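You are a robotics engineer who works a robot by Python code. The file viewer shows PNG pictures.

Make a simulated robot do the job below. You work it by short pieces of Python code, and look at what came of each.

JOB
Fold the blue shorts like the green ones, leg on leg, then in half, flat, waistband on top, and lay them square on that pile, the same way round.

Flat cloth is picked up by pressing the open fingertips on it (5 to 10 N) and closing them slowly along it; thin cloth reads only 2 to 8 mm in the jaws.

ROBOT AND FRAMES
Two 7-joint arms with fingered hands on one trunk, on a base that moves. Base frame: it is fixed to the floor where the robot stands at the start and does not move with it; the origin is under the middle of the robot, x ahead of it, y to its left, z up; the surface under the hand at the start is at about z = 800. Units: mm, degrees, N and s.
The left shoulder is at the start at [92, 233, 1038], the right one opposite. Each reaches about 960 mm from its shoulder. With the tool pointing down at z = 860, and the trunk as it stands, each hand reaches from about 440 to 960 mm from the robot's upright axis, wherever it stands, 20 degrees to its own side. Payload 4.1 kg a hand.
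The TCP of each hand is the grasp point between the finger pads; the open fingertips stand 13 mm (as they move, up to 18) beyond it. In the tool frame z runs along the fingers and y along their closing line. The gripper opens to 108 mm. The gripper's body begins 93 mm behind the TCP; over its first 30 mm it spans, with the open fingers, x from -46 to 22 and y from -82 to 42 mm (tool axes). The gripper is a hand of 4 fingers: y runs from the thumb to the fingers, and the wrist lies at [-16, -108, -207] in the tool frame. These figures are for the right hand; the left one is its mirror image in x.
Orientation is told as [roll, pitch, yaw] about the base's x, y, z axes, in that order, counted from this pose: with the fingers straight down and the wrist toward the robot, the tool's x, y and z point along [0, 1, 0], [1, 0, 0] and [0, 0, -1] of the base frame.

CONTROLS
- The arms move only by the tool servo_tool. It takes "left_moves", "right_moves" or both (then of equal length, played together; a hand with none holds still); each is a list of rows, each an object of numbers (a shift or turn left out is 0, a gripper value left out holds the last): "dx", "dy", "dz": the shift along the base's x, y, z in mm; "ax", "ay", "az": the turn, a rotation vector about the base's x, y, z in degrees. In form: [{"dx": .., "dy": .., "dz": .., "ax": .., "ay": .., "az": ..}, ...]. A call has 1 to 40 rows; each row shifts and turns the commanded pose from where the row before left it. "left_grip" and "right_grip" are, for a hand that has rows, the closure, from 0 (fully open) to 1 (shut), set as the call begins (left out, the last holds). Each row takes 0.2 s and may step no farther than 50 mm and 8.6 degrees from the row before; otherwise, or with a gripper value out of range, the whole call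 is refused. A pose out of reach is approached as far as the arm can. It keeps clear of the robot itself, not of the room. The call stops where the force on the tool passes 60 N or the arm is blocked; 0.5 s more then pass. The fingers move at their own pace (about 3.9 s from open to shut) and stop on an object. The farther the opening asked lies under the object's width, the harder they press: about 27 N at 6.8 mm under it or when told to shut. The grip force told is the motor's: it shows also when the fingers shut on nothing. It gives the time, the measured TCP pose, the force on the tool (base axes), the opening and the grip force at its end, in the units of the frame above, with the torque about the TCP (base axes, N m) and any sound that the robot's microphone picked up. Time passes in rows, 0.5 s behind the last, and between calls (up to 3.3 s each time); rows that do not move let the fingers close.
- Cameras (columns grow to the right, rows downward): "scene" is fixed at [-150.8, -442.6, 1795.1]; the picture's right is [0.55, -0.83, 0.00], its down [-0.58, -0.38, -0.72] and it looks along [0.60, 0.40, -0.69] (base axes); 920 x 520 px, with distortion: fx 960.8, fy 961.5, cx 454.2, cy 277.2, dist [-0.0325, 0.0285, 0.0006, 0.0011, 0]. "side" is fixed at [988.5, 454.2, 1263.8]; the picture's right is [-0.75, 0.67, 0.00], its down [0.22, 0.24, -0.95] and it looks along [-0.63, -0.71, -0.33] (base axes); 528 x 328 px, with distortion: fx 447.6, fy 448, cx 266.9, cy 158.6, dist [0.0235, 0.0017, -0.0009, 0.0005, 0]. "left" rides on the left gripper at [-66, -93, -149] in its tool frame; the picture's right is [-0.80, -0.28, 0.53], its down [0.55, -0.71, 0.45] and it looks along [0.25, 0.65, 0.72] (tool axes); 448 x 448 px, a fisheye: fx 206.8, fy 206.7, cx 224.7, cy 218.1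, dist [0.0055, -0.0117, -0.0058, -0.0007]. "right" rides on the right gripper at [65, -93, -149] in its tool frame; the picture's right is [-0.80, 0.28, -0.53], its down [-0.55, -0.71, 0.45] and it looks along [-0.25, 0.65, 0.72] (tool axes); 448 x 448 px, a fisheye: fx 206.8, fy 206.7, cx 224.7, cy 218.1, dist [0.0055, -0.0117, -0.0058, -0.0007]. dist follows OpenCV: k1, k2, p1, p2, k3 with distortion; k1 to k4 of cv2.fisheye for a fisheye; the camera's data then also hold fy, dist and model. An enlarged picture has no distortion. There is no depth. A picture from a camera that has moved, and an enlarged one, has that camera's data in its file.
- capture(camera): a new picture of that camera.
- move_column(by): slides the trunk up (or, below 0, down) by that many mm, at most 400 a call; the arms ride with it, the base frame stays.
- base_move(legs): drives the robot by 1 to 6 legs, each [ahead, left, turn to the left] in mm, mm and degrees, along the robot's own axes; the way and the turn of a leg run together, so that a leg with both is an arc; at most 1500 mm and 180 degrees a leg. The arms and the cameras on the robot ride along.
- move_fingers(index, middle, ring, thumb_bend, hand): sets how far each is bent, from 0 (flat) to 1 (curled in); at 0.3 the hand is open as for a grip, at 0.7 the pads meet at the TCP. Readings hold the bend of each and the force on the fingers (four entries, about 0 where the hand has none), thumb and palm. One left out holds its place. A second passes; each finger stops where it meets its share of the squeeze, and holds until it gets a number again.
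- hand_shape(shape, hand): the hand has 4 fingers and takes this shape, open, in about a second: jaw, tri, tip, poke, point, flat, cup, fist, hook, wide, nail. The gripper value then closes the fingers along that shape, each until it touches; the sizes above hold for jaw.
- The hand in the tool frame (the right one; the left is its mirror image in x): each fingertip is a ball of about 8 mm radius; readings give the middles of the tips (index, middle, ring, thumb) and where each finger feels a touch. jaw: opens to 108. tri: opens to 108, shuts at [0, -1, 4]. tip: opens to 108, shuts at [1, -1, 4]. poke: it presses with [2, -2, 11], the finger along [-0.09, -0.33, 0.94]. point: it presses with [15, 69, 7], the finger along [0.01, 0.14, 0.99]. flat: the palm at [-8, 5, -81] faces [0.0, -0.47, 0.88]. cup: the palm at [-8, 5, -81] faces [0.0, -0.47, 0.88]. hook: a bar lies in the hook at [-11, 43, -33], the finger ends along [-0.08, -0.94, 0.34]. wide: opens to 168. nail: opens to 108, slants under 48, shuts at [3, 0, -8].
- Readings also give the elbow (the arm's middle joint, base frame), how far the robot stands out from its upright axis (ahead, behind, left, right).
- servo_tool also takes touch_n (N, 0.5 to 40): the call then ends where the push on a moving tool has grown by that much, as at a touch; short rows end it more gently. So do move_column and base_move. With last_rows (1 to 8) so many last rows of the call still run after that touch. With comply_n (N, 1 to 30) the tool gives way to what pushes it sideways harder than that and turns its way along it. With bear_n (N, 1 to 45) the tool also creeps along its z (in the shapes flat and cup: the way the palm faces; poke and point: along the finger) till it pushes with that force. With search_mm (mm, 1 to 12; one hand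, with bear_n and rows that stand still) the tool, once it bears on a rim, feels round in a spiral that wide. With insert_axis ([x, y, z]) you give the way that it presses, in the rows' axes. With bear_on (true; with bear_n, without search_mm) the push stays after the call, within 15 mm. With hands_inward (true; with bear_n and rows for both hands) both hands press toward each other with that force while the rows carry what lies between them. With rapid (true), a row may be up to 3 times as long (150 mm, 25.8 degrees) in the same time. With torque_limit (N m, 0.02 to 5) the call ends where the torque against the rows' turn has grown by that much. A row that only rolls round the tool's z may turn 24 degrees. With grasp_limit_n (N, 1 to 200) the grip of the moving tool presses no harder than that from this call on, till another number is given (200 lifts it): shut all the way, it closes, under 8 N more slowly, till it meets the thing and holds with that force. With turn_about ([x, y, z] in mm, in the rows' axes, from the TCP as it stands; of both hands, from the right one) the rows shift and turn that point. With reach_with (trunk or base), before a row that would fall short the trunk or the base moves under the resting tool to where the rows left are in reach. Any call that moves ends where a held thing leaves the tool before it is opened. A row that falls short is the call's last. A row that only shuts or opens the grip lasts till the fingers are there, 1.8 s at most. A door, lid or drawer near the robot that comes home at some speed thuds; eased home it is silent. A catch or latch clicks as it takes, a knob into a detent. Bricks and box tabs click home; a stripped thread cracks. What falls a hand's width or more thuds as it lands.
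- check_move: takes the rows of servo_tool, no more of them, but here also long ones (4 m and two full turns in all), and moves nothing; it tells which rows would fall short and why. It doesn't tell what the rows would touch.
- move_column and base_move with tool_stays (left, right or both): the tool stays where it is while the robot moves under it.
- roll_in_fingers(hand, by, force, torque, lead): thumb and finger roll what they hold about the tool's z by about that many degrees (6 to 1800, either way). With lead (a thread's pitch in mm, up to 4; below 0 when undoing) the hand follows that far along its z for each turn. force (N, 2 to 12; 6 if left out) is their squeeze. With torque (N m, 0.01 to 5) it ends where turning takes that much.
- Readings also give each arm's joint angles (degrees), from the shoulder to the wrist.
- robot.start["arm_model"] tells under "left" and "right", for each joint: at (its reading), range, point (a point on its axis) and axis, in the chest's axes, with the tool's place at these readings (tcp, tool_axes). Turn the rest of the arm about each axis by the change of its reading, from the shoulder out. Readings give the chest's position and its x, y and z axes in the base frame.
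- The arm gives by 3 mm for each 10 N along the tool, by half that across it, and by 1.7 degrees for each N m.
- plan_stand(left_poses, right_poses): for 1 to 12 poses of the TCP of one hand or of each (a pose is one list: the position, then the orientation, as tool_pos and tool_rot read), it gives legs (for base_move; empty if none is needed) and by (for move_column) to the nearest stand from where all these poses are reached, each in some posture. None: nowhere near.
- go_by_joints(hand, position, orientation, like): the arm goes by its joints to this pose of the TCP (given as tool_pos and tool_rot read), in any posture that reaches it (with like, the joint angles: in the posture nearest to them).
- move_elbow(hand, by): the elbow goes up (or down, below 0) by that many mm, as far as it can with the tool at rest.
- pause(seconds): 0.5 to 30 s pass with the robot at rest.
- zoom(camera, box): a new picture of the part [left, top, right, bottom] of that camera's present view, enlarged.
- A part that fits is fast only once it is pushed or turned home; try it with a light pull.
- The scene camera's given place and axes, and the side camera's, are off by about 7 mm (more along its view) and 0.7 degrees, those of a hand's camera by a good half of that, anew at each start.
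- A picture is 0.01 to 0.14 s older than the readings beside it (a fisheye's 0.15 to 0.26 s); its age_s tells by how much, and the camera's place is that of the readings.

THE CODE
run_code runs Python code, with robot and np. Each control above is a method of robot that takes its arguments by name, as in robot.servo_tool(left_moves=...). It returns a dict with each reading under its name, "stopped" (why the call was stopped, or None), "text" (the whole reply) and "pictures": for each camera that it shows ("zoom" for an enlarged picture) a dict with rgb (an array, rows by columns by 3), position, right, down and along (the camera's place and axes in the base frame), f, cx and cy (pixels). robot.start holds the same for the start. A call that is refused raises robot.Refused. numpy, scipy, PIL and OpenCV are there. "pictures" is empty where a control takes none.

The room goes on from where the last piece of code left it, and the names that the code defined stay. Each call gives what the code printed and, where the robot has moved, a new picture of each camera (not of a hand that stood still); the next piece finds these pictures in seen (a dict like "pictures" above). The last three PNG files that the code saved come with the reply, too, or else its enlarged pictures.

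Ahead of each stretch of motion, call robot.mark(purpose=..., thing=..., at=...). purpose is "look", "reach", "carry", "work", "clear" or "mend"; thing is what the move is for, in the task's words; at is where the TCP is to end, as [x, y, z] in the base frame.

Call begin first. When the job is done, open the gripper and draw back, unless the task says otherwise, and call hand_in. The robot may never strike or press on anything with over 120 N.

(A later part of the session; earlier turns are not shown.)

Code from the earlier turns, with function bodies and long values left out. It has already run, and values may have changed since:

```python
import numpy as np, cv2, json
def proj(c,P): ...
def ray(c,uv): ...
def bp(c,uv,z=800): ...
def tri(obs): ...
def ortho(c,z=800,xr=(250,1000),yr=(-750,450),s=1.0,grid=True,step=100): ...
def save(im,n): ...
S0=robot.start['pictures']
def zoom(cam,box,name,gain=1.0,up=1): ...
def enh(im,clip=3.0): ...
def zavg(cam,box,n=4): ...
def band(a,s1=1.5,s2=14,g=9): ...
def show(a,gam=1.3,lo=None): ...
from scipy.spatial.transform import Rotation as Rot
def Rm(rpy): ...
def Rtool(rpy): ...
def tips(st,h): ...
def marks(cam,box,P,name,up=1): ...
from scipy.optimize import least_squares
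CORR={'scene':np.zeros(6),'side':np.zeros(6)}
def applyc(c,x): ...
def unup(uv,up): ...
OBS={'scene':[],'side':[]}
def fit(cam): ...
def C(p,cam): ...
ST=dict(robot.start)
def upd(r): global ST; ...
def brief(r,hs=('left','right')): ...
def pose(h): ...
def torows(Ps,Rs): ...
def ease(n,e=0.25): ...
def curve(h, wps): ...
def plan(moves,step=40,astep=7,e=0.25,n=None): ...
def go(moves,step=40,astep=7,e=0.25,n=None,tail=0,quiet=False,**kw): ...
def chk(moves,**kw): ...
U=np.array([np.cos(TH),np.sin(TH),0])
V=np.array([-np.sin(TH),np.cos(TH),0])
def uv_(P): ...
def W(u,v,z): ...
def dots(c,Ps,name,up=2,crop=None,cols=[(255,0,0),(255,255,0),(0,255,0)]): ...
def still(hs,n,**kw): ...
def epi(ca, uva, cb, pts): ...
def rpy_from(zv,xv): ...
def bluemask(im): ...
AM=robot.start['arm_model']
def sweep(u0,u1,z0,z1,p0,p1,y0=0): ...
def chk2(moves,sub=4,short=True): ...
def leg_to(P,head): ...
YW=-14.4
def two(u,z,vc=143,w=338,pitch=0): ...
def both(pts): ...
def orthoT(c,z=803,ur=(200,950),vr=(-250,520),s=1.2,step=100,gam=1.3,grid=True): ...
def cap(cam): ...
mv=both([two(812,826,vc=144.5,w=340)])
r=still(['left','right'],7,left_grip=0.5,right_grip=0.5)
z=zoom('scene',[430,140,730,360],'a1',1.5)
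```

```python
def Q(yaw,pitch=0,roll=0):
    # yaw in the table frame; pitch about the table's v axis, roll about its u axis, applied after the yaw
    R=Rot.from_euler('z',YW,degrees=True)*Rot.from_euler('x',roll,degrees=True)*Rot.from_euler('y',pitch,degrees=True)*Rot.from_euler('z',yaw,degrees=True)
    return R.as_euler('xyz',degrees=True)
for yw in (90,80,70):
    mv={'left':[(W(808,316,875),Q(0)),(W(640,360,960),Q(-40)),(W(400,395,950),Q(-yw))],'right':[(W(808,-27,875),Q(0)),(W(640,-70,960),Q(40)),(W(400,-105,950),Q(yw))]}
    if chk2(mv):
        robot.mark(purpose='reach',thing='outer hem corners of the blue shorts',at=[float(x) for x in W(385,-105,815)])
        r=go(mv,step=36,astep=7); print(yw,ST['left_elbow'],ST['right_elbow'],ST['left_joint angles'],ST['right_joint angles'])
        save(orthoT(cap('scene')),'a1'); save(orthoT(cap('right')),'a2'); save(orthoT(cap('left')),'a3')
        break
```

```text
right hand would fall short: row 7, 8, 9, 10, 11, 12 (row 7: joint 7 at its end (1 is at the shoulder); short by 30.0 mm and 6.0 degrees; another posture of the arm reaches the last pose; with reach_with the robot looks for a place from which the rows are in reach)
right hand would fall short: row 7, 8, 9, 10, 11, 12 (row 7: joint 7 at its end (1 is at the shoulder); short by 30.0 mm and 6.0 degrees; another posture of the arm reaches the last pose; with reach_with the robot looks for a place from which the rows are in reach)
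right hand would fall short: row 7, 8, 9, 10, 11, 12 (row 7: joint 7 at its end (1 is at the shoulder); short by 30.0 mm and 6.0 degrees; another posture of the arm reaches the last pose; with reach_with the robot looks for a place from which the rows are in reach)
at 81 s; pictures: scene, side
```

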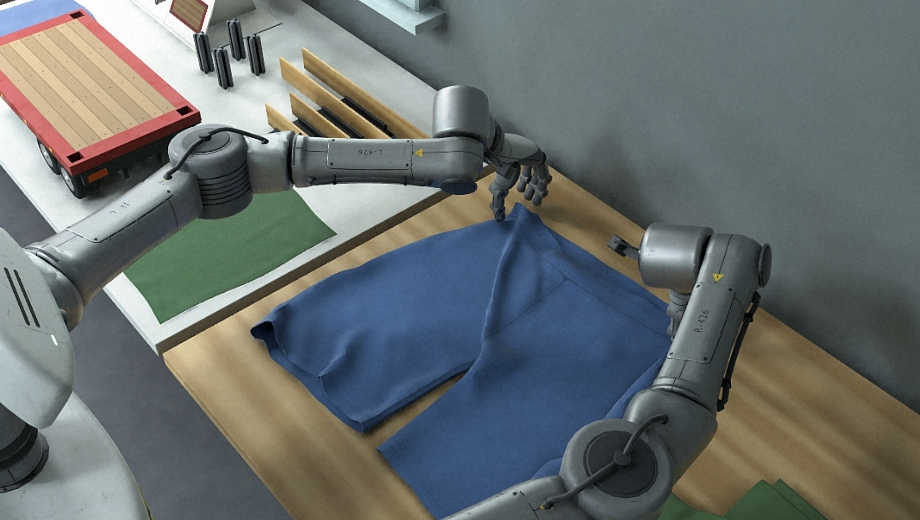

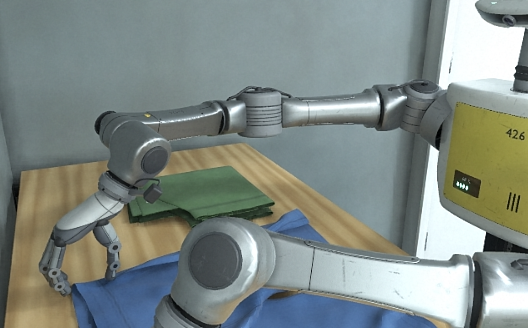

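```python
def fk(h,q):
    m=AM[h]; R=np.eye(3); t=np.zeros(3); pts=[]
    for i in range(7):
        a=np.array(m['axis'][i]); p=np.array(m['point'][i]); pts.append(R@p+t)
        Ri=Rot.from_rotvec(a/np.linalg.norm(a)*np.radians(q[i]-m['at'][i])).as_matrix()
        t=t+R@(p-Ri@p); R=R@Ri
    return R@np.array(m['tcp'])+t,R@np.array(m['tool_axes']).T,np.array(pts)
def chest_now(): return np.array(ST['chest position']),np.array(ST['chest axes']).T
def chest_at(u,v,head,z=1017):
    return W(u,v,z)+4*np.array([np.cos(np.radians(head+YW)),np.sin(np.radians(head+YW)),0]),Rot.from_euler('z',head+YW,degrees=True).as_matrix()
for h in('left','right'):
    cp,cR=chest_now(); p,R,pts=fk(h,ST[h+'_joint angles']); print(h,ST[h+'_joint angles'],np.round(cp+cR@p-pose(h)[0],1),np.round(cp+cR@pts[3]),ST[h+'_elbow'])
def ik(h,P,rpy,q0,ch=None,wq=0.02,elb=None):
    cp,cR=ch or chest_now(); Pt=cR.T@(np.array(P)-cp); Rt=cR.T@Rtool(rpy); rg=np.array(AM[h]['range'])
    def res(q):
        p,R,pts=fk(h,q); r=[p-Pt,np.degrees(Rot.from_matrix(R@Rt.T).as_rotvec())*4,(q-q0)*wq]
        if elb is not None: r.append([0.02*(pts[3][2]-elb)])
        return np.concatenate(r)
    s=least_squares(res,np.clip(q0,rg[:,0]+1.1,rg[:,1]-1.1),bounds=(rg[:,0]+1,rg[:,1]-1))
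    p,R,pts=fk(h,s.x); return s.x,float(np.linalg.norm(s.fun[:6])),cp+pts@cR.T
def follow(h,path,q0,ch=None,elb=60,pr=True):
    q=np.array(q0,float); ok=True; out=[]
    for P,rpy in path:
        q,e,pts=ik(h,P,rpy,q,ch,elb=elb); out.append((q,e,pts))
        if pr: print(h,uv_(P),np.round(q).astype(int),'err %.1f'%e,'elbow',uv_(pts[3]).round(),'wrist',uv_(pts[5]).round())
    return out
qa=ST['right_joint angles']; qb=[60,50,-40,100,80,-80,40]
pth=[(W(400,-105,950),Q(90)),(W(385,-130,815),Q(90)),(W(385,143,1000),Q(90)),(W(385,440,830),Q(90)),(W(385,440,830),Q(90,0,35))]
follow('right',pth,qa); print(); follow('right',pth,qb);
```

```text
left [78.7, 37.0, -67.2, 66.8, 57.2, -65.0, 50.1] [-2.8  1.2  4.3] [ 512.  381. 1005.] [511.0, 381.0, 1006.0]
right [82.6, 37.5, -64.9, 44.5, -111.0, 59.7, -153.1] [-3.2  1.8  3.2] [ 344. -294. 1033.] [342.0, -294.0, 1034.0]
right [ 400. -105.  950.] [  53   47    0  123  -79  114 -171] err 130.7 elbow [ 319. -325.  915.] wrist [ 327. -142. 1192.]
right [ 385. -130.  815.] [ 125   76 -146  134 -118    9 -171] err 109.1 elbow [ 224. -359. 1240.] wrist [ 302. -163.  983.]
right [ 385.  143. 1000.] [  73   30  -23  113  -90  101 -171] err 45.9 elbow [ 406. -184.  978.] wrist [ 360.   45. 1213.]
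right [385. 440. 830.] [ 100   12  -81   84  -90   44 -171] err 25.3 elbow [ 4.100e+02 -1.000e+00  1.085e+03] wrist [ 372.  324. 1034.]
right [385. 440. 830.] [  97   21  -95   92 -107   -4 -157] err 0.0 elbow [ 420.  -66. 1081.] wrist [401. 233. 937.]

right [ 400. -105.  950.] [ 55  85 -25 128 128 -75 -29] err 0.0 elbow [ 181. -445. 1064.] wrist [ 416. -213. 1157.]
right [ 385. -130.  815.] [ 47  91 -44 134 119 -57 -42] err 0.0 elbow [ 142. -458. 1066.] wrist [ 401. -238. 1022.]
right [ 385.  143. 1000.] [ 83  52 -43 131 107 -72  11] err 0.0 elbow [ 367. -283. 1081.] wrist [ 401.   35. 1207.]
right [385. 440. 830.] [ 96  12 -80 102  78 -47  25] err 0.0 elbow [ 414.  -11. 1065.] wrist [ 401.  332. 1037.]
right [385. 440. 830.] [ 80  21 -89 105   6 -12  73] err 0.1 elbow [ 416. -104.  967.] wrist [401. 233. 938.]
at 81 s; pictures: none, as the robot has not moved
```

```python
mv={'left':[(W(808,316,875),Q(0)),(W(640,360,970),Q(-40)),(W(400,395,950),Q(-90))],'right':[(W(808,-27,875),Q(0)),(W(700,-50,990),Q(0)),(W(580,-80,1060),Q(0))]}
if chk2(mv):
    robot.mark(purpose='reach',thing='outer hem corners of the blue shorts',at=[float(x) for x in W(385,-105,815)])
    r=go(mv,step=36,astep=7); print(ST['left_elbow'],ST['right_elbow'],ST['left_joint angles'],ST['right_joint angles'])
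    q0=np.array(ST['right_joint angles']); q1,e,_=ik('right',W(410,-105,980),Q(90),np.array([55,85,-25,128,128,-75,-29.]),elb=60); print(np.round(q1),e)
    cp,cR=chest_now()
    for t in np.linspace(0,1,9):
        p,R,pts=fk('right',q0+(q1-q0)*t); print(uv_(cp+cR@p),uv_(cp+cR@pts[3]))
    save(orthoT(cap('scene')),'a1'); save(orthoT(cap('right')),'a2'); save(orthoT(cap('left')),'a3')
```

```text
every row is in reach
t 85.3 stopped: None
  left [486.4, 284.1, 950.3] [-0.1, -0.3, -104.4] F [0.1, -0.9, 0.0] w 53.5 gf 0.0 ff [0.0, 0.1, 0.0, 0.0, 0.0, 0.0]
  right [541.2, -221.0, 1060.3] [-0.2, 0.3, -14.1] F [-0.2, 2.1, -0.4] w 54.6 gf 0.0 ff [0.0, 0.0, 0.0, 0.0, 0.0, 0.0]
[347.0, 670.1, 1085.0] [191.0, -413.0, 1161.0] [59.8, 87.5, -31.7, 128.2, 129.8, -72.3, -31.4] [94.7, 70.2, -58.3, 93.4, -98.0, 87.1, -135.4]
[ 60.  84. -27. 124. 130. -79. -28.] 0.0014870527189671814
[ 574.8  -78.8 1063.3] [ 287.  -351.5 1161.6]
[ 505.    46.3 1122.7] [ 279.5 -364.8 1146. ]
[ 451.4   94.  1254.2] [ 270.5 -377.4 1131.6]
[ 465.4   54.  1383. ] [ 260.  -389.4 1118.5]
[ 544.1  -30.6 1429. ] [ 248.2 -400.6 1106.8]
[ 629.7 -100.2 1360.2] [ 235.3 -411.  1096.5]
[ 649.4 -122.4 1212.5] [ 221.6 -420.7 1087.9]
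[ 567.6 -110.4 1063. ] [ 207.2 -429.4 1080.9]
[ 410. -105.  980.] [ 192.2 -437.2 1075.5]
at 85 s; pictures: scene, right, left, side, a1.png, a2.png, a3.png
```

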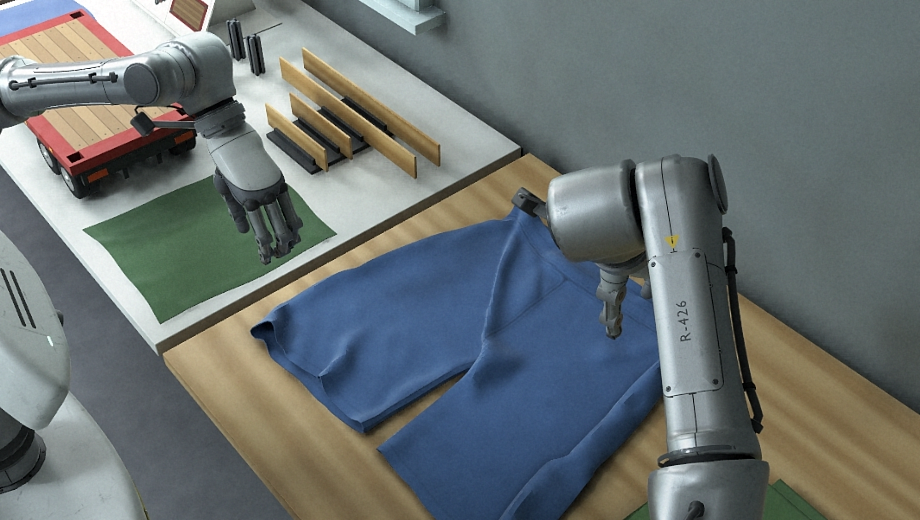

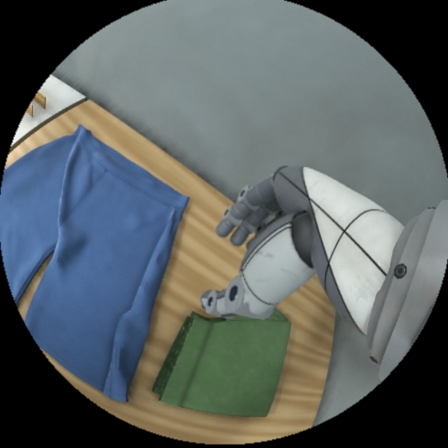

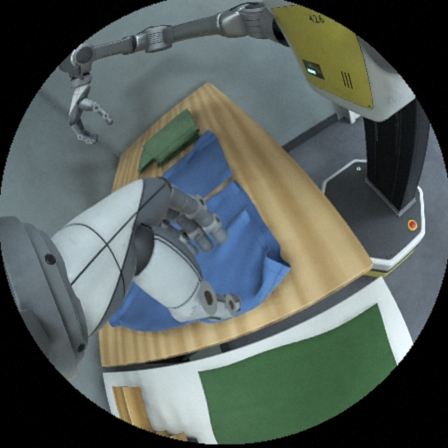

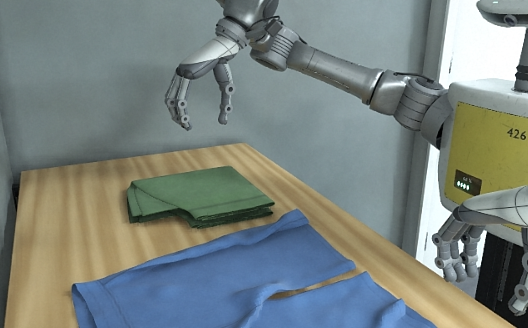

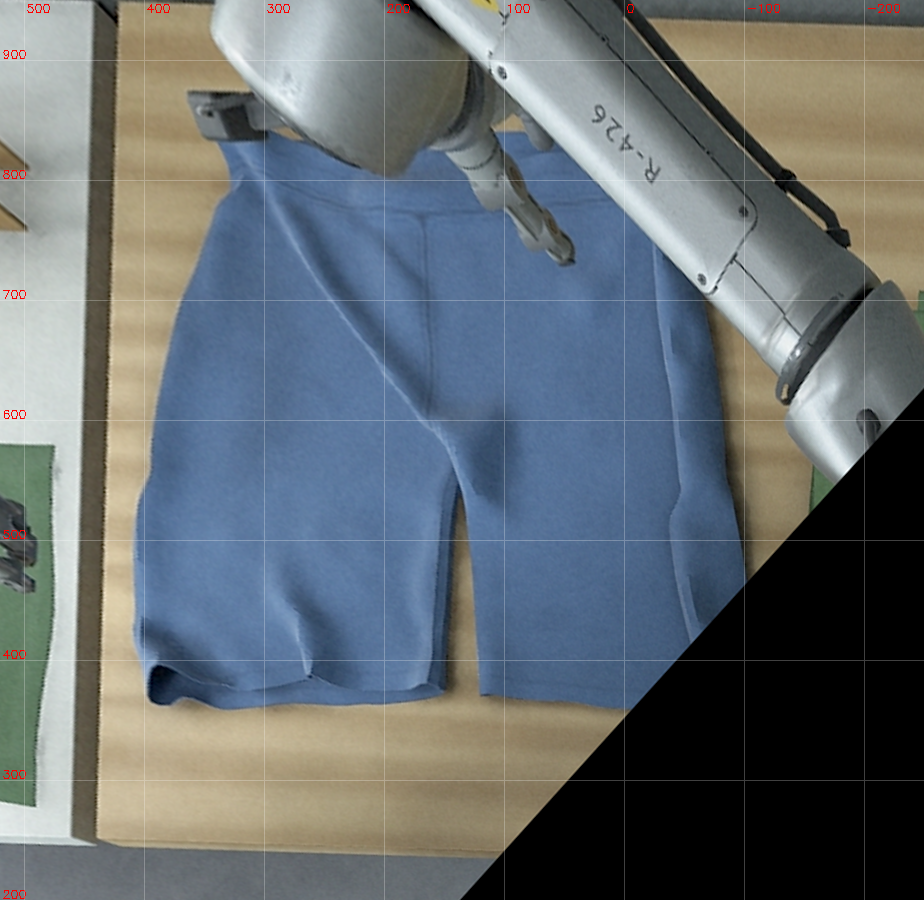

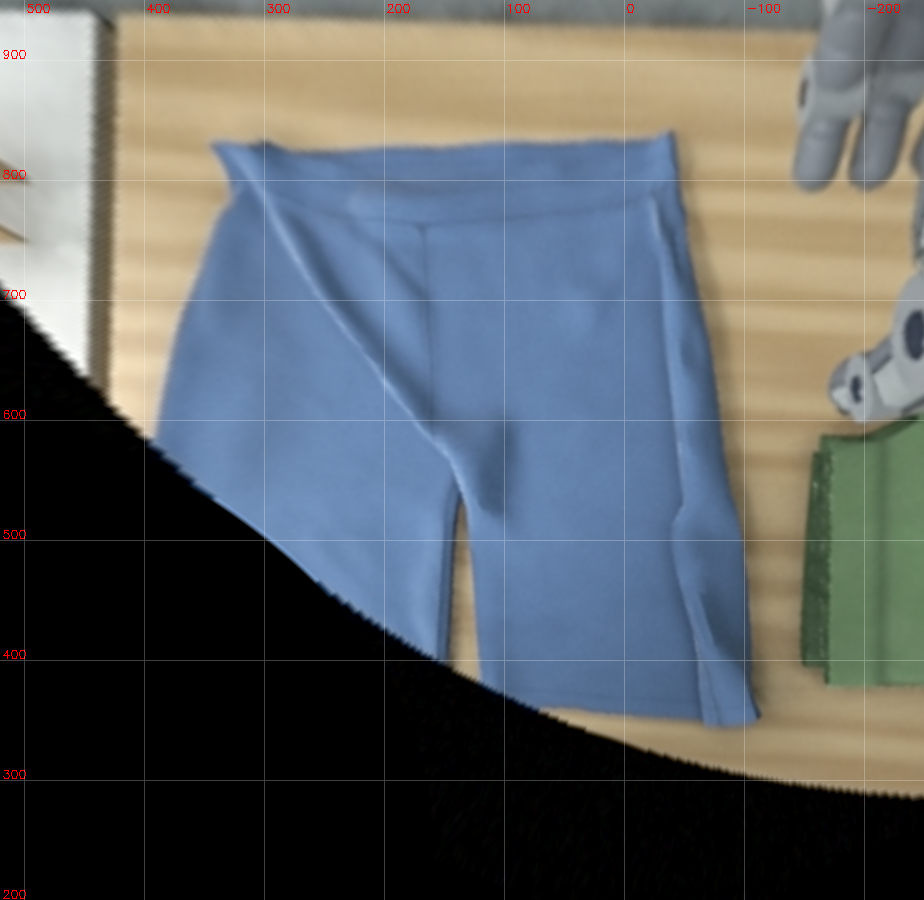

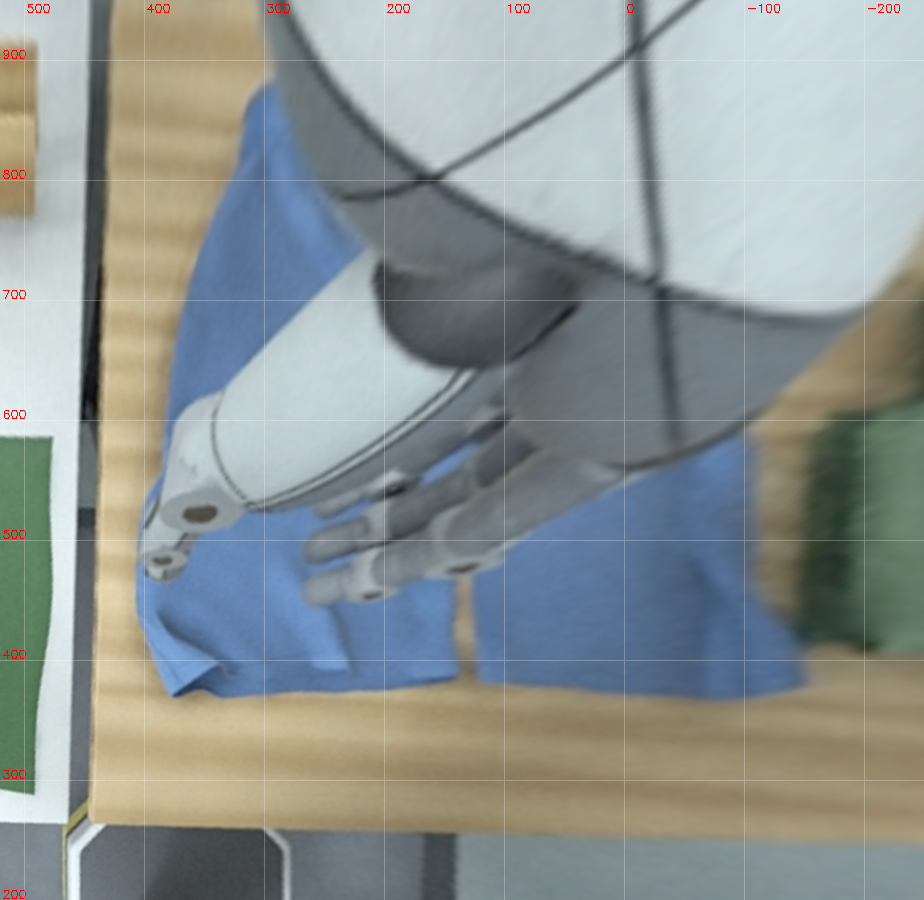

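```python
zs=C(zavg('side',[215,195,345,265],3),'side'); save(cv2.resize(band(zs['avg'],0.8,10,3),None,fx=2,fy=2,interpolation=cv2.INTER_CUBIC),'a1')
zc=C(zavg('scene',[470,370,700,520],3),'scene'); save(band(zc['avg'],1.0,12,4),'a2')
zl=C(zavg('scene',[235,290,395,440],3),'scene'); save(band(zl['avg'],1.0,12,3),'a3')
R1=cap('right'); L1=cap('left')
```

```text
at 85 s; pictures: a1.png, a2.png, a3.png
```

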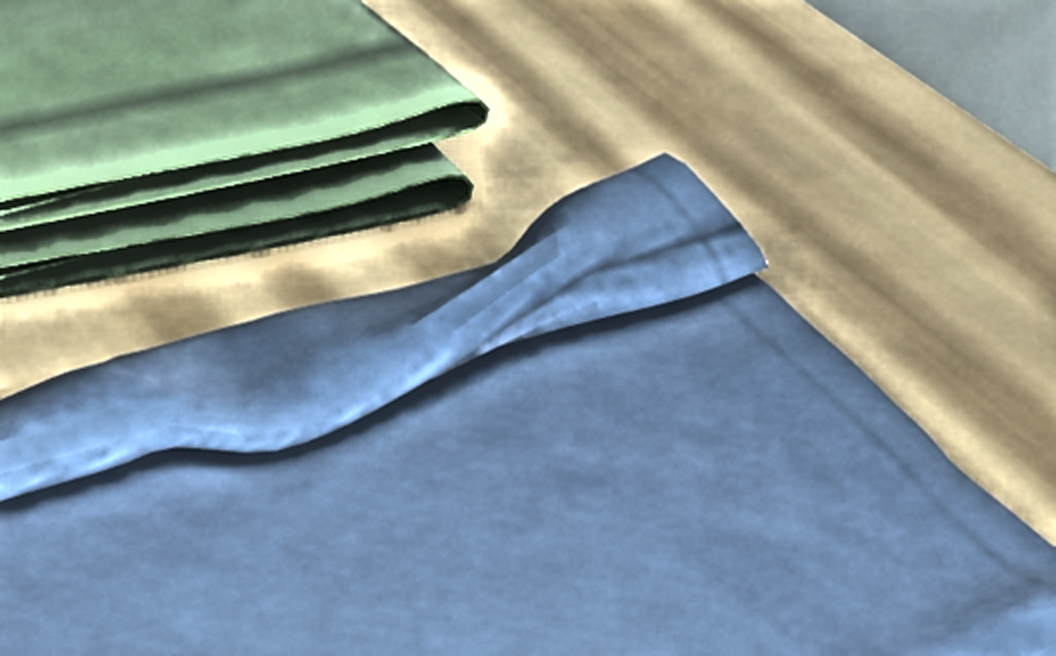

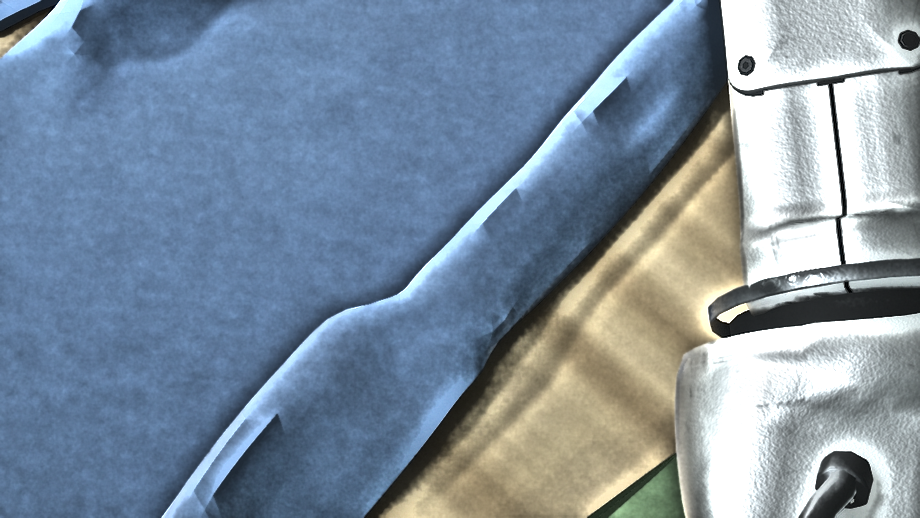

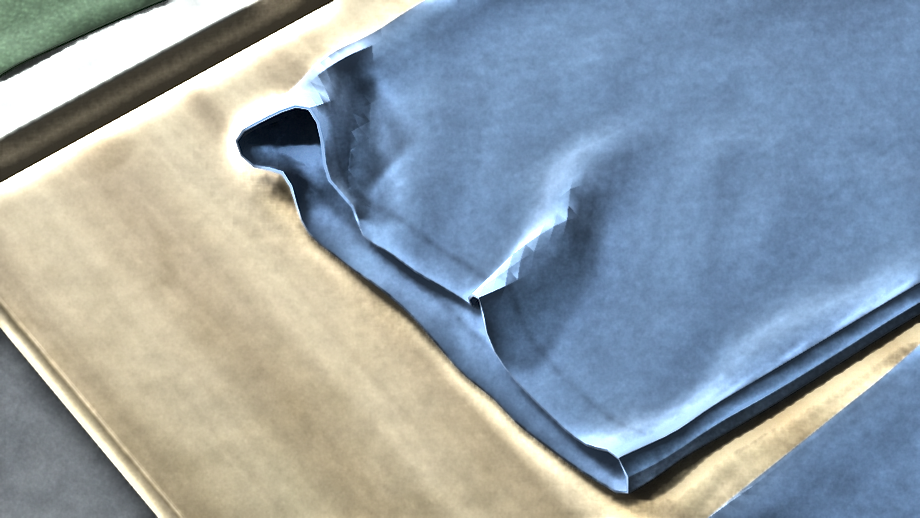

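```python
robot.mark(purpose='reach',thing='right outer hem corner of the blue shorts',at=[float(x) for x in W(375,-85,815)])
r=upd(robot.go_by_joints(hand='right',position=[float(x) for x in W(400,-95,950)],orientation=[float(x) for x in Q(90)],like=[float(x) for x in q1])); brief(r)
print(ST['right_joint angles'],uv_(ST['right_elbow']),uv_(pose('right')[0]))
zl2=C(zavg('scene',[240,300,310,360],4),'scene'); save(band(zl2['avg'],1.5,16,3),'a1')
L1=cap('left'); R2=cap('right')
save(np.hstack([cv2.resize(show(L1['rgb'][200:330,190:320].astype(float),1.2),None,fx=5,fy=5,interpolation=cv2.INTER_CUBIC),cv2.resize(show(R2['rgb'][200:330,128:258].astype(float),1.2),None,fx=5,fy=5,interpolation=cv2.INTER_CUBIC)]),'a2')
```

```text
t 90.4 stopped: None
  left [486.3, 283.2, 950.6] [-0.1, -0.3, -104.4] F [0.7, -1.8, 0.4] w 53.5 gf 0.0 ff [0.1, 0.0, 0.0, 0.0, 0.1, 0.0]
  right [363.7, -191.0, 950.7] [0.1, 0.0, 75.5] F [-0.4, 2.0, 0.7] w 54.6 gf 0.1 ff [0.0, 0.0, 0.0, 0.0, 0.0, 0.0]
[56.1, 83.9, -25.5, 129.3, 126.9, -74.9, -26.6] [ 186.6 -441.5 1063. ] [399.8 -94.6 950.7]
at 90 s; pictures: scene, right, side, a1.png, a2.png
```

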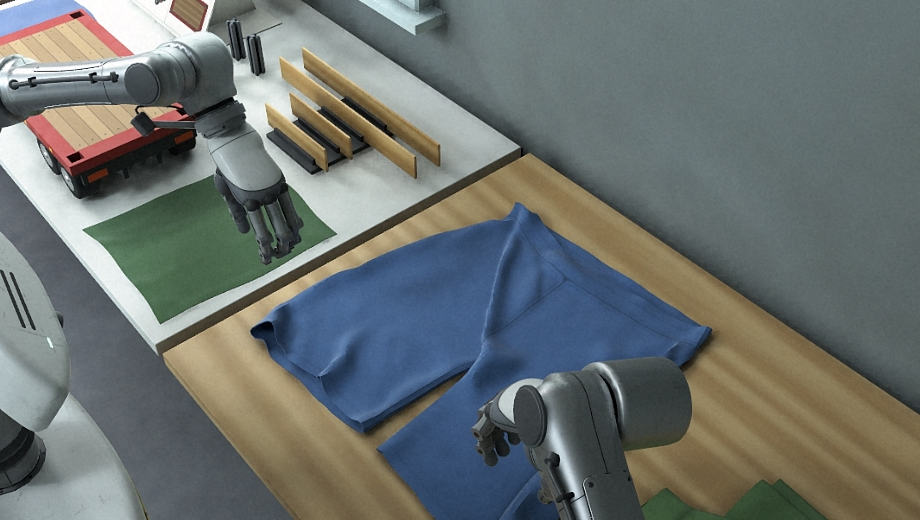

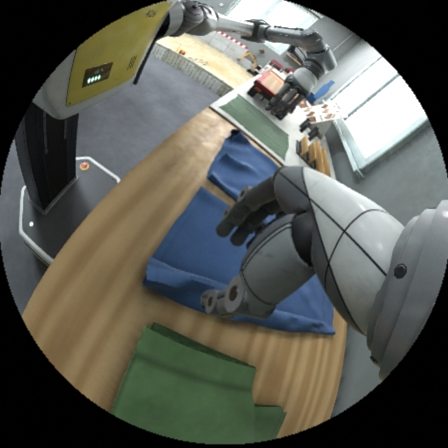

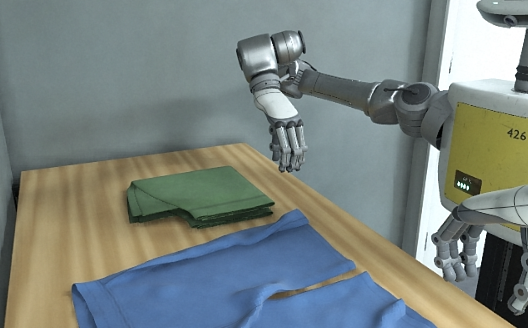

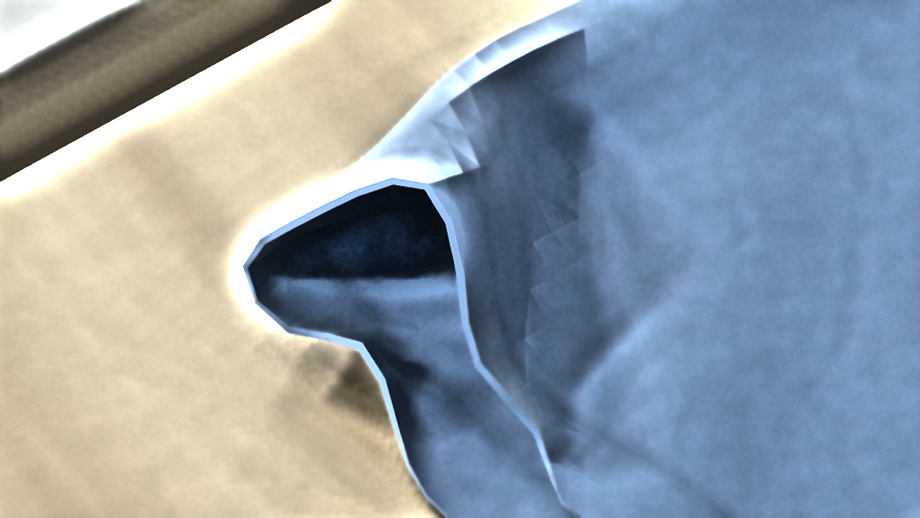

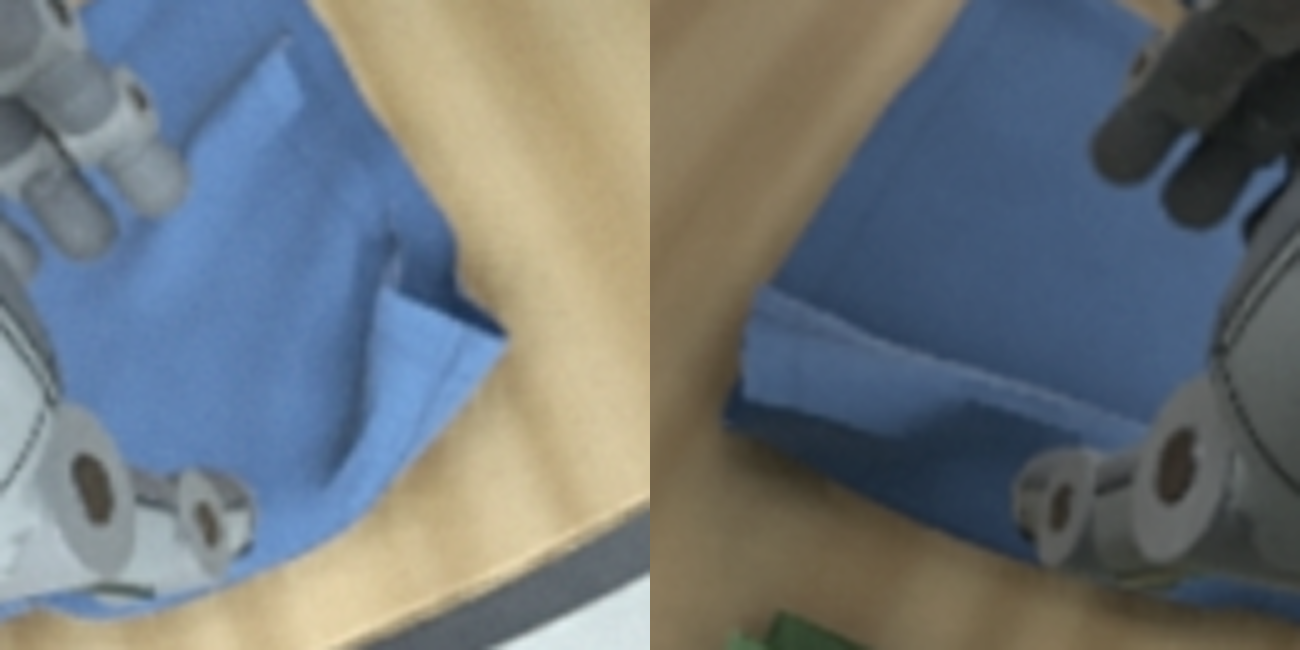

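```python
Tl=np.array([864.4,101.8,826.0])+np.array(ST['left_fingertips'])@Rtool([0,0.2,-14.5]).T
print(np.round(proj(C(z,'scene'),Tl),1))
for P,uv in zip(Tl,[(358,144),(339,130),(321,113),(270,180)]): OBS['scene'].append((z,P,np.array(uv,float)))
c5=marks('scene',[220,205,320,275],tips(ST,'left'),'a1'); print(np.round(proj(C(c5,'scene'),tips(ST,'left')),1))
c6=marks('scene',[455,405,545,475],tips(ST,'right'),'a2'); print(np.round(proj(C(c6,'scene'),tips(ST,'right')),1))
c7=marks('side',[245,130,333,185],tips(ST,'right'),'a3',2); print(np.round(proj(C(c7,'side'),tips(ST,'right'))*2+0.5,1))
```

```text
[[358.  147.6]
 [337.8 134.8]
 [319.2 116. ]
 [270.2 182.6]]
a1 [[476.2, 448.4], [558.5, 396.4], [651.8, 334.4], [309.6, 213.3]]
[[426.7 405.4]
 [509.  353.2]
 [602.3 291.2]
 [259.9 170.9]]
a2 [[448.3, 475.0], [534.1, 392.2], [617.6, 307.0], [855.0, 734.4]]
[[395.9 422.6]
 [481.5 340. ]
 [564.8 255. ]
 [800.8 679.3]]
a3 [[606.2, 435.3], [517.7, 450.4], [429.9, 453.4], [358.9, 325.2]]
[[620.9 446.9]
 [532.1 461.9]
 [444.  464.8]
 [371.1 334. ]]
at 90 s; pictures: a1.png, a2.png, a3.png
```

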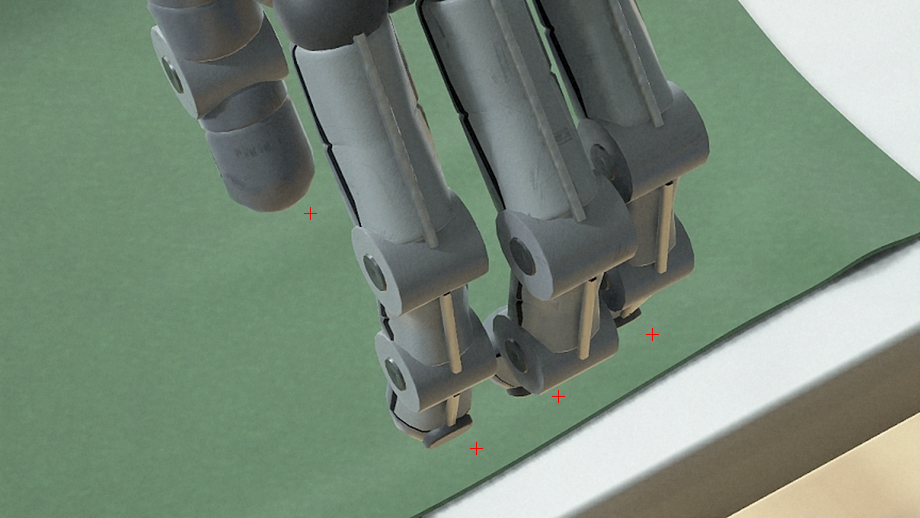

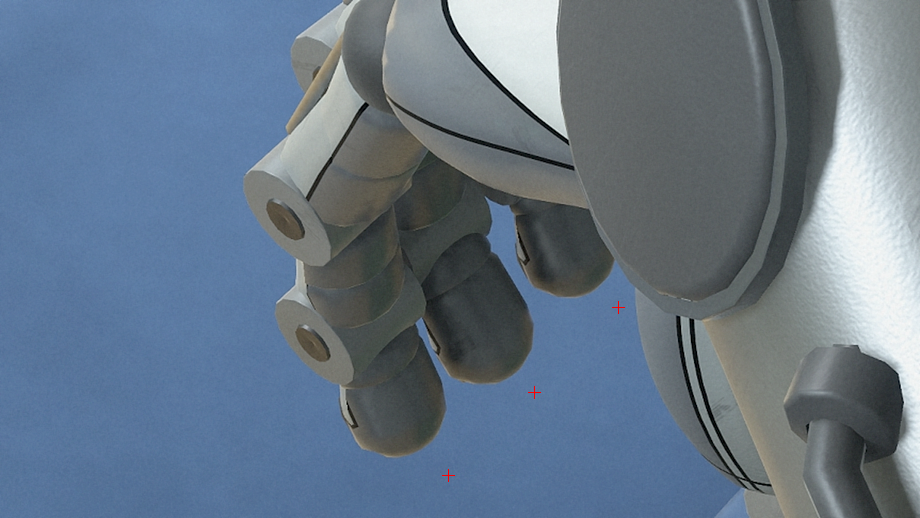

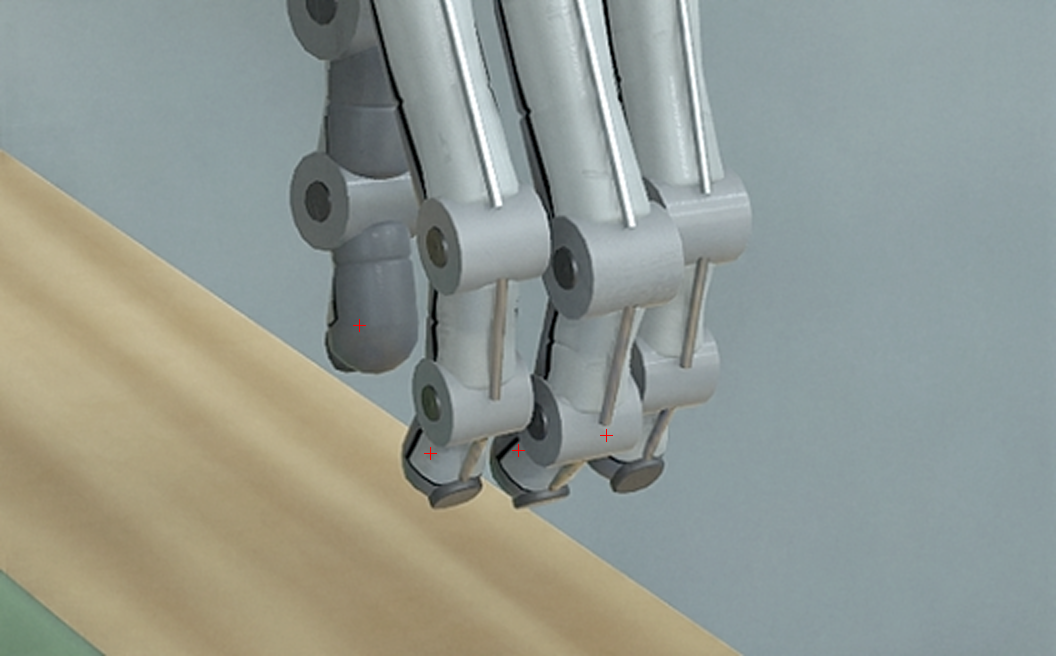

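```python
OBS['scene'].append((c5,tips(ST,'left')[3],np.array((270,166.))))
for P,uv in zip(tips(ST,'right'),[(395,408),(482,332),(565,248)]): OBS['scene'].append((c6,P,np.array(uv,float)))
OBS['side'].append((c7,tips(ST,'right')[3],unup((376,332),2)))
fit('scene'); fit('side')
sc=cap('scene'); sd=cap('side')
HC={'left':np.zeros(6),'right':np.zeros(6)}
def applyh(c,x):
    B=np.array([c['right'],c['down'],c['along']]).T
    return applyc(c,np.r_[B@x[:3],B@x[3:]])
cFL=bp(sc,(529,154),802); cNL=bp(sc,(163.5,353),802); cFR=bp(sd,(21,171),802); cNR=bp(sd,(246,143),802)
HOBS={'left':[(L1,tips(ST,'left')[0],(219.6,235.2),1),(L1,tips(ST,'left')[1],(205.2,244),1),(L1,tips(ST,'left')[3],(232.6,301.6),1.5),(L1,cNL,(372,268),3),(S0['left'],cFL,(236,178),5),(L1,cNR,(208,83),8)],
 'right':[(R2,tips(ST,'right')[0],(223.2,229.6),1),(R2,tips(ST,'right')[1],(237.2,238),1),(R2,tips(ST,'right')[3],(207.6,299.6),1.5),(S0['right'],cFL,(109,95),5),(R1,cFL,(87,98),5),(S0['right'],cFR,(335,329),8),(R2,cNL,(209,108),6)]}
def fith(h):
    def res(x):
        r=[x[:3]/3,x[3:]/0.35]
        for c,P,uv,s in HOBS[h]: r.append((proj(applyh(c,x),P)-np.array(uv))/c['f']*np.linalg.norm(P-c['position'])/s)
        return np.concatenate(r)
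    s=least_squares(res,np.zeros(6),loss='soft_l1'); HC[h]=s.x; print(h,np.round(s.x,2),np.round(s.fun[6:],1))
fith('left'); fith('right')
def cap(cam):
    p=robot.capture(camera=cam)['pictures'][cam]; return C(p,cam) if cam in CORR else applyh(p,HC[cam])
Lc=cap('left'); Rc=cap('right'); zl2=C(zavg('scene',[240,300,310,360],1),'scene'); zs=C(zavg('side',[215,195,345,265],1),'side')
def pl_(x,y): return (190+x/5-0.4,200+y/5-0.4)
def pr_(x,y): return (128+(x-650)/5-0.4,200+y/5-0.4)
for nm,a,b in [('L outer tip',(247,268),(507,340)),('L top',(410,183),(390,287)),('L lower kink',(362,345),(460,285))]:
    P,e=tri([(zl2,a),(Lc,pl_(*b))]); print(nm,uv_(P),e)
for nm,a,b in [('R flap inner',(766,264),(762,288)),('R flap top',(670,154),(745,397))]:
    P,e=tri([(zs,unup(a,2)),(Rc,pr_(*b))]); print(nm,uv_(P),e)
print('R outer low',uv_(bp(Rc,pr_(724,425),806)))
kw=dict(ur=(300,560),s=3,step=20)
save(np.hstack([orthoT(Lc,805,vr=(260,470),**kw),orthoT(Rc,805,vr=(-210,0),gam=1.7,**kw)]),'a1')
```

```text
scene [ 0.88 -5.3   5.02 -0.24  0.46 -0.27] [ 0.   0.3 -0.  -0.4  0.3 -0.3  0.4 -1.6 -0.2 -0.7  0.4  0.3 -0.3  1.2
 -0.8 -0.1  0.6 -0.2 -0.8  0.4  0.4  1.   0.1  0.1  0.1 -0.1]
side [-1.7  -8.07  1.67  0.26  0.06 -0.02] [-0.4 -0.5 -0.1  0.2  0.1  0.4 -0.2 -0.9  0.2  0.2  0.8  0.2 -0.5  0.1]
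left [ 3.12 -5.18 -2.5   0.63  0.63 -0.11] [-0.  -0.6  0.6  0.3 -1.4  0.7  0.8 -2.5  0.6 -0.7  0.  -0.2]
right [ 1.68 -0.38  4.02 -0.02  0.39  0.08] [-1.4  0.1  0.3  0.   1.3 -0.2  1.8 -0.1  1.3  0.7 -0.3 -0.4 -0.6 -0.4]
L outer tip [357.6 380.2 817.5] [0.0, 0.0]
L top [377.1 357.2 841.6] [0.0, 0.0]
L lower kink [362.6 355.9 815.2] [0.2, 0.2]
R flap inner [352.7 -67.5 808.8] [0.7, 0.7]
R flap top [ 361.4 -104.7  827.8] [0.8, 0.8]
R outer low [ 362.6 -109.3  806. ]
at 90 s; pictures: a1.png
```

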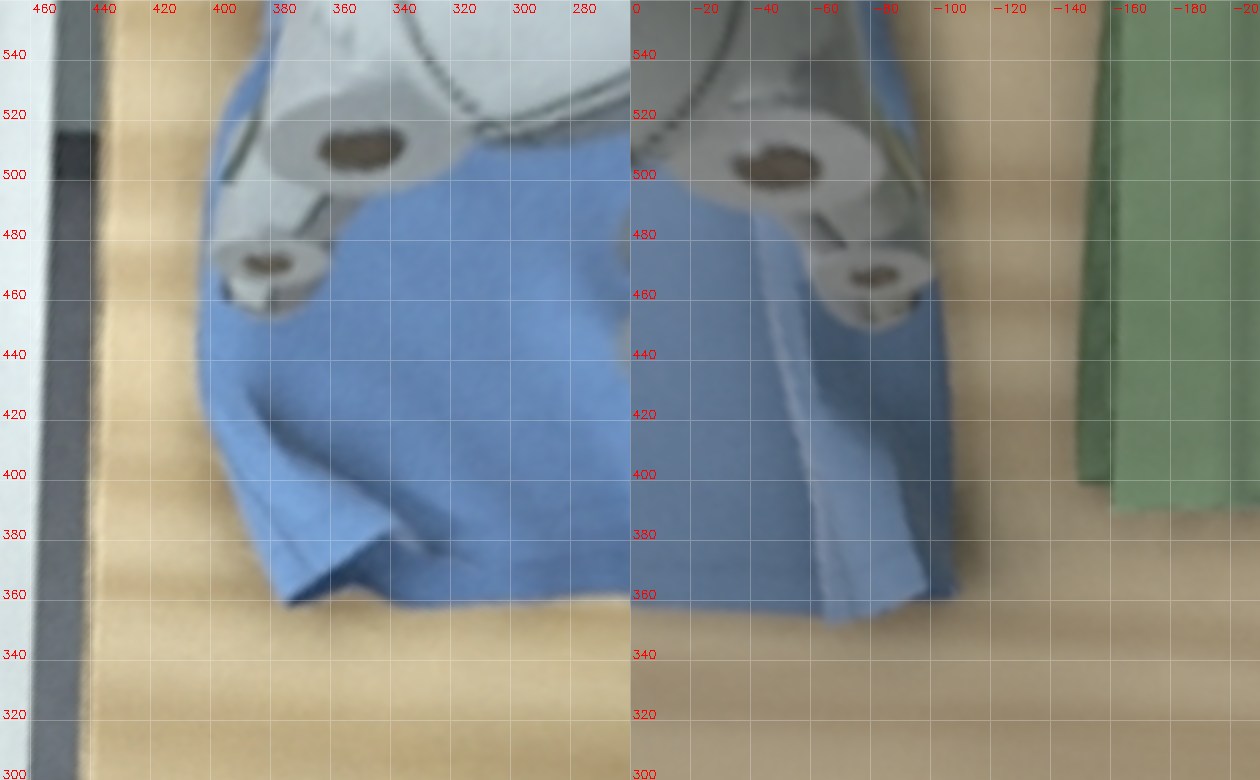

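```python
def tcp_for(P,rpy,loc): return np.array(P)-Rtool(rpy)@np.array(loc,float)
qs=Q(90,0,-25); mid=(-10.3,62,3.9)
A0=tcp_for(W(396,-34,870),qs,mid); A1=tcp_for(W(394,-36,814),qs,mid); A2=tcp_for(W(382,-100,814),qs,mid); A3=tcp_for(W(358,-150,815),qs,mid)
print([uv_(A3+Rtool(qs)@np.array(t)) for t in robot.start['right_fingertips']])
if chk2({'right':[(A0,qs),(A1,qs),(A2,qs),(A3,qs)]}):
    robot.mark(purpose='work',thing='rolled right side seam of the blue shorts, brushed flat',at=[float(x) for x in A3])
    r=go({'right':[(A0,qs),(A1,qs)]},step=14,astep=4,e=0.3,right_grip=0.0)
    print([uv_(t) for t in tips(ST,'right')])
    zz=zoom('side',[215,175,345,265],'a1',1.2,2)
```

```text
[array([ 338.5, -150.7,  815.9]), array([ 358., -150.,  815.]), array([ 375. , -148.7,  818.7]), array([ 354.4, -260.7,  868.6])]
every row is in reach
t 93.3 stopped: None
  right [349.1, -183.0, 843.5] [0.3, 24.9, 75.7] F [-1.1, 2.8, 0.0] w 104.7 gf 0.1 ff [0.1, 0.1, 0.0, 0.0, 0.0, 0.0]
[array([374.4, -37.1, 814.2]), array([393.2, -36.9, 814.9]), array([411.3, -33.9, 817.2]), array([ 391.3, -146.2,  867.3])]
at 93 s; pictures: scene, right, side, a1.png
```

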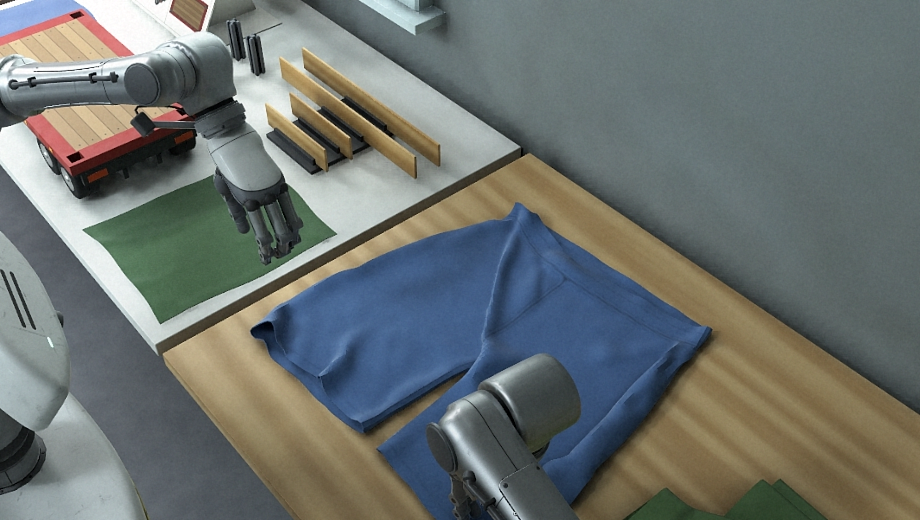

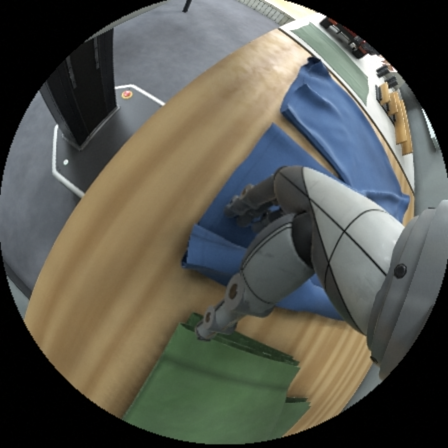

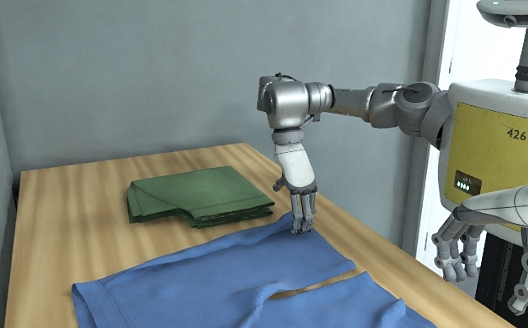

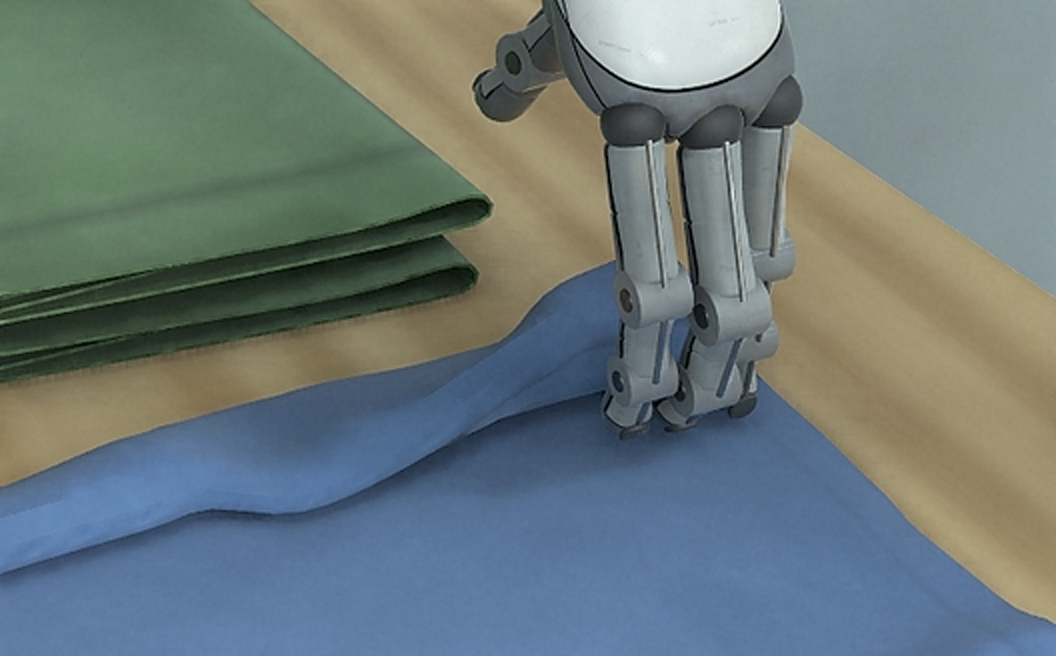

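```python
dz=np.array([0,0,-1.5])
r=go({'right':[(A1*0.75+A2*0.25+dz,qs),(A2+dz,qs),(A3+dz,qs)]},step=11,e=0.2)
print([uv_(t) for t in tips(ST,'right')])
zz=zoom('side',[175,175,345,275],'a1',1.2,2)
save(orthoT(cap('right'),gam=1.6),'a2')
```

```text
t 96.1 stopped: None
  right [285.5, -284.7, 843.1] [-0.2, 25.2, 75.6] F [-0.4, 2.8, 0.4] w 104.7 gf 0.1 ff [0.0, 0.0, 0.0, 0.0, 0.0, 0.0]
[array([ 338.2, -151.6,  813.4]), array([ 357.9, -150.1,  813.1]), array([ 375.1, -148.3,  816.8]), array([ 354.9, -260.4,  867.2])]
at 96 s; pictures: scene, right, side, a1.png, a2.png
```

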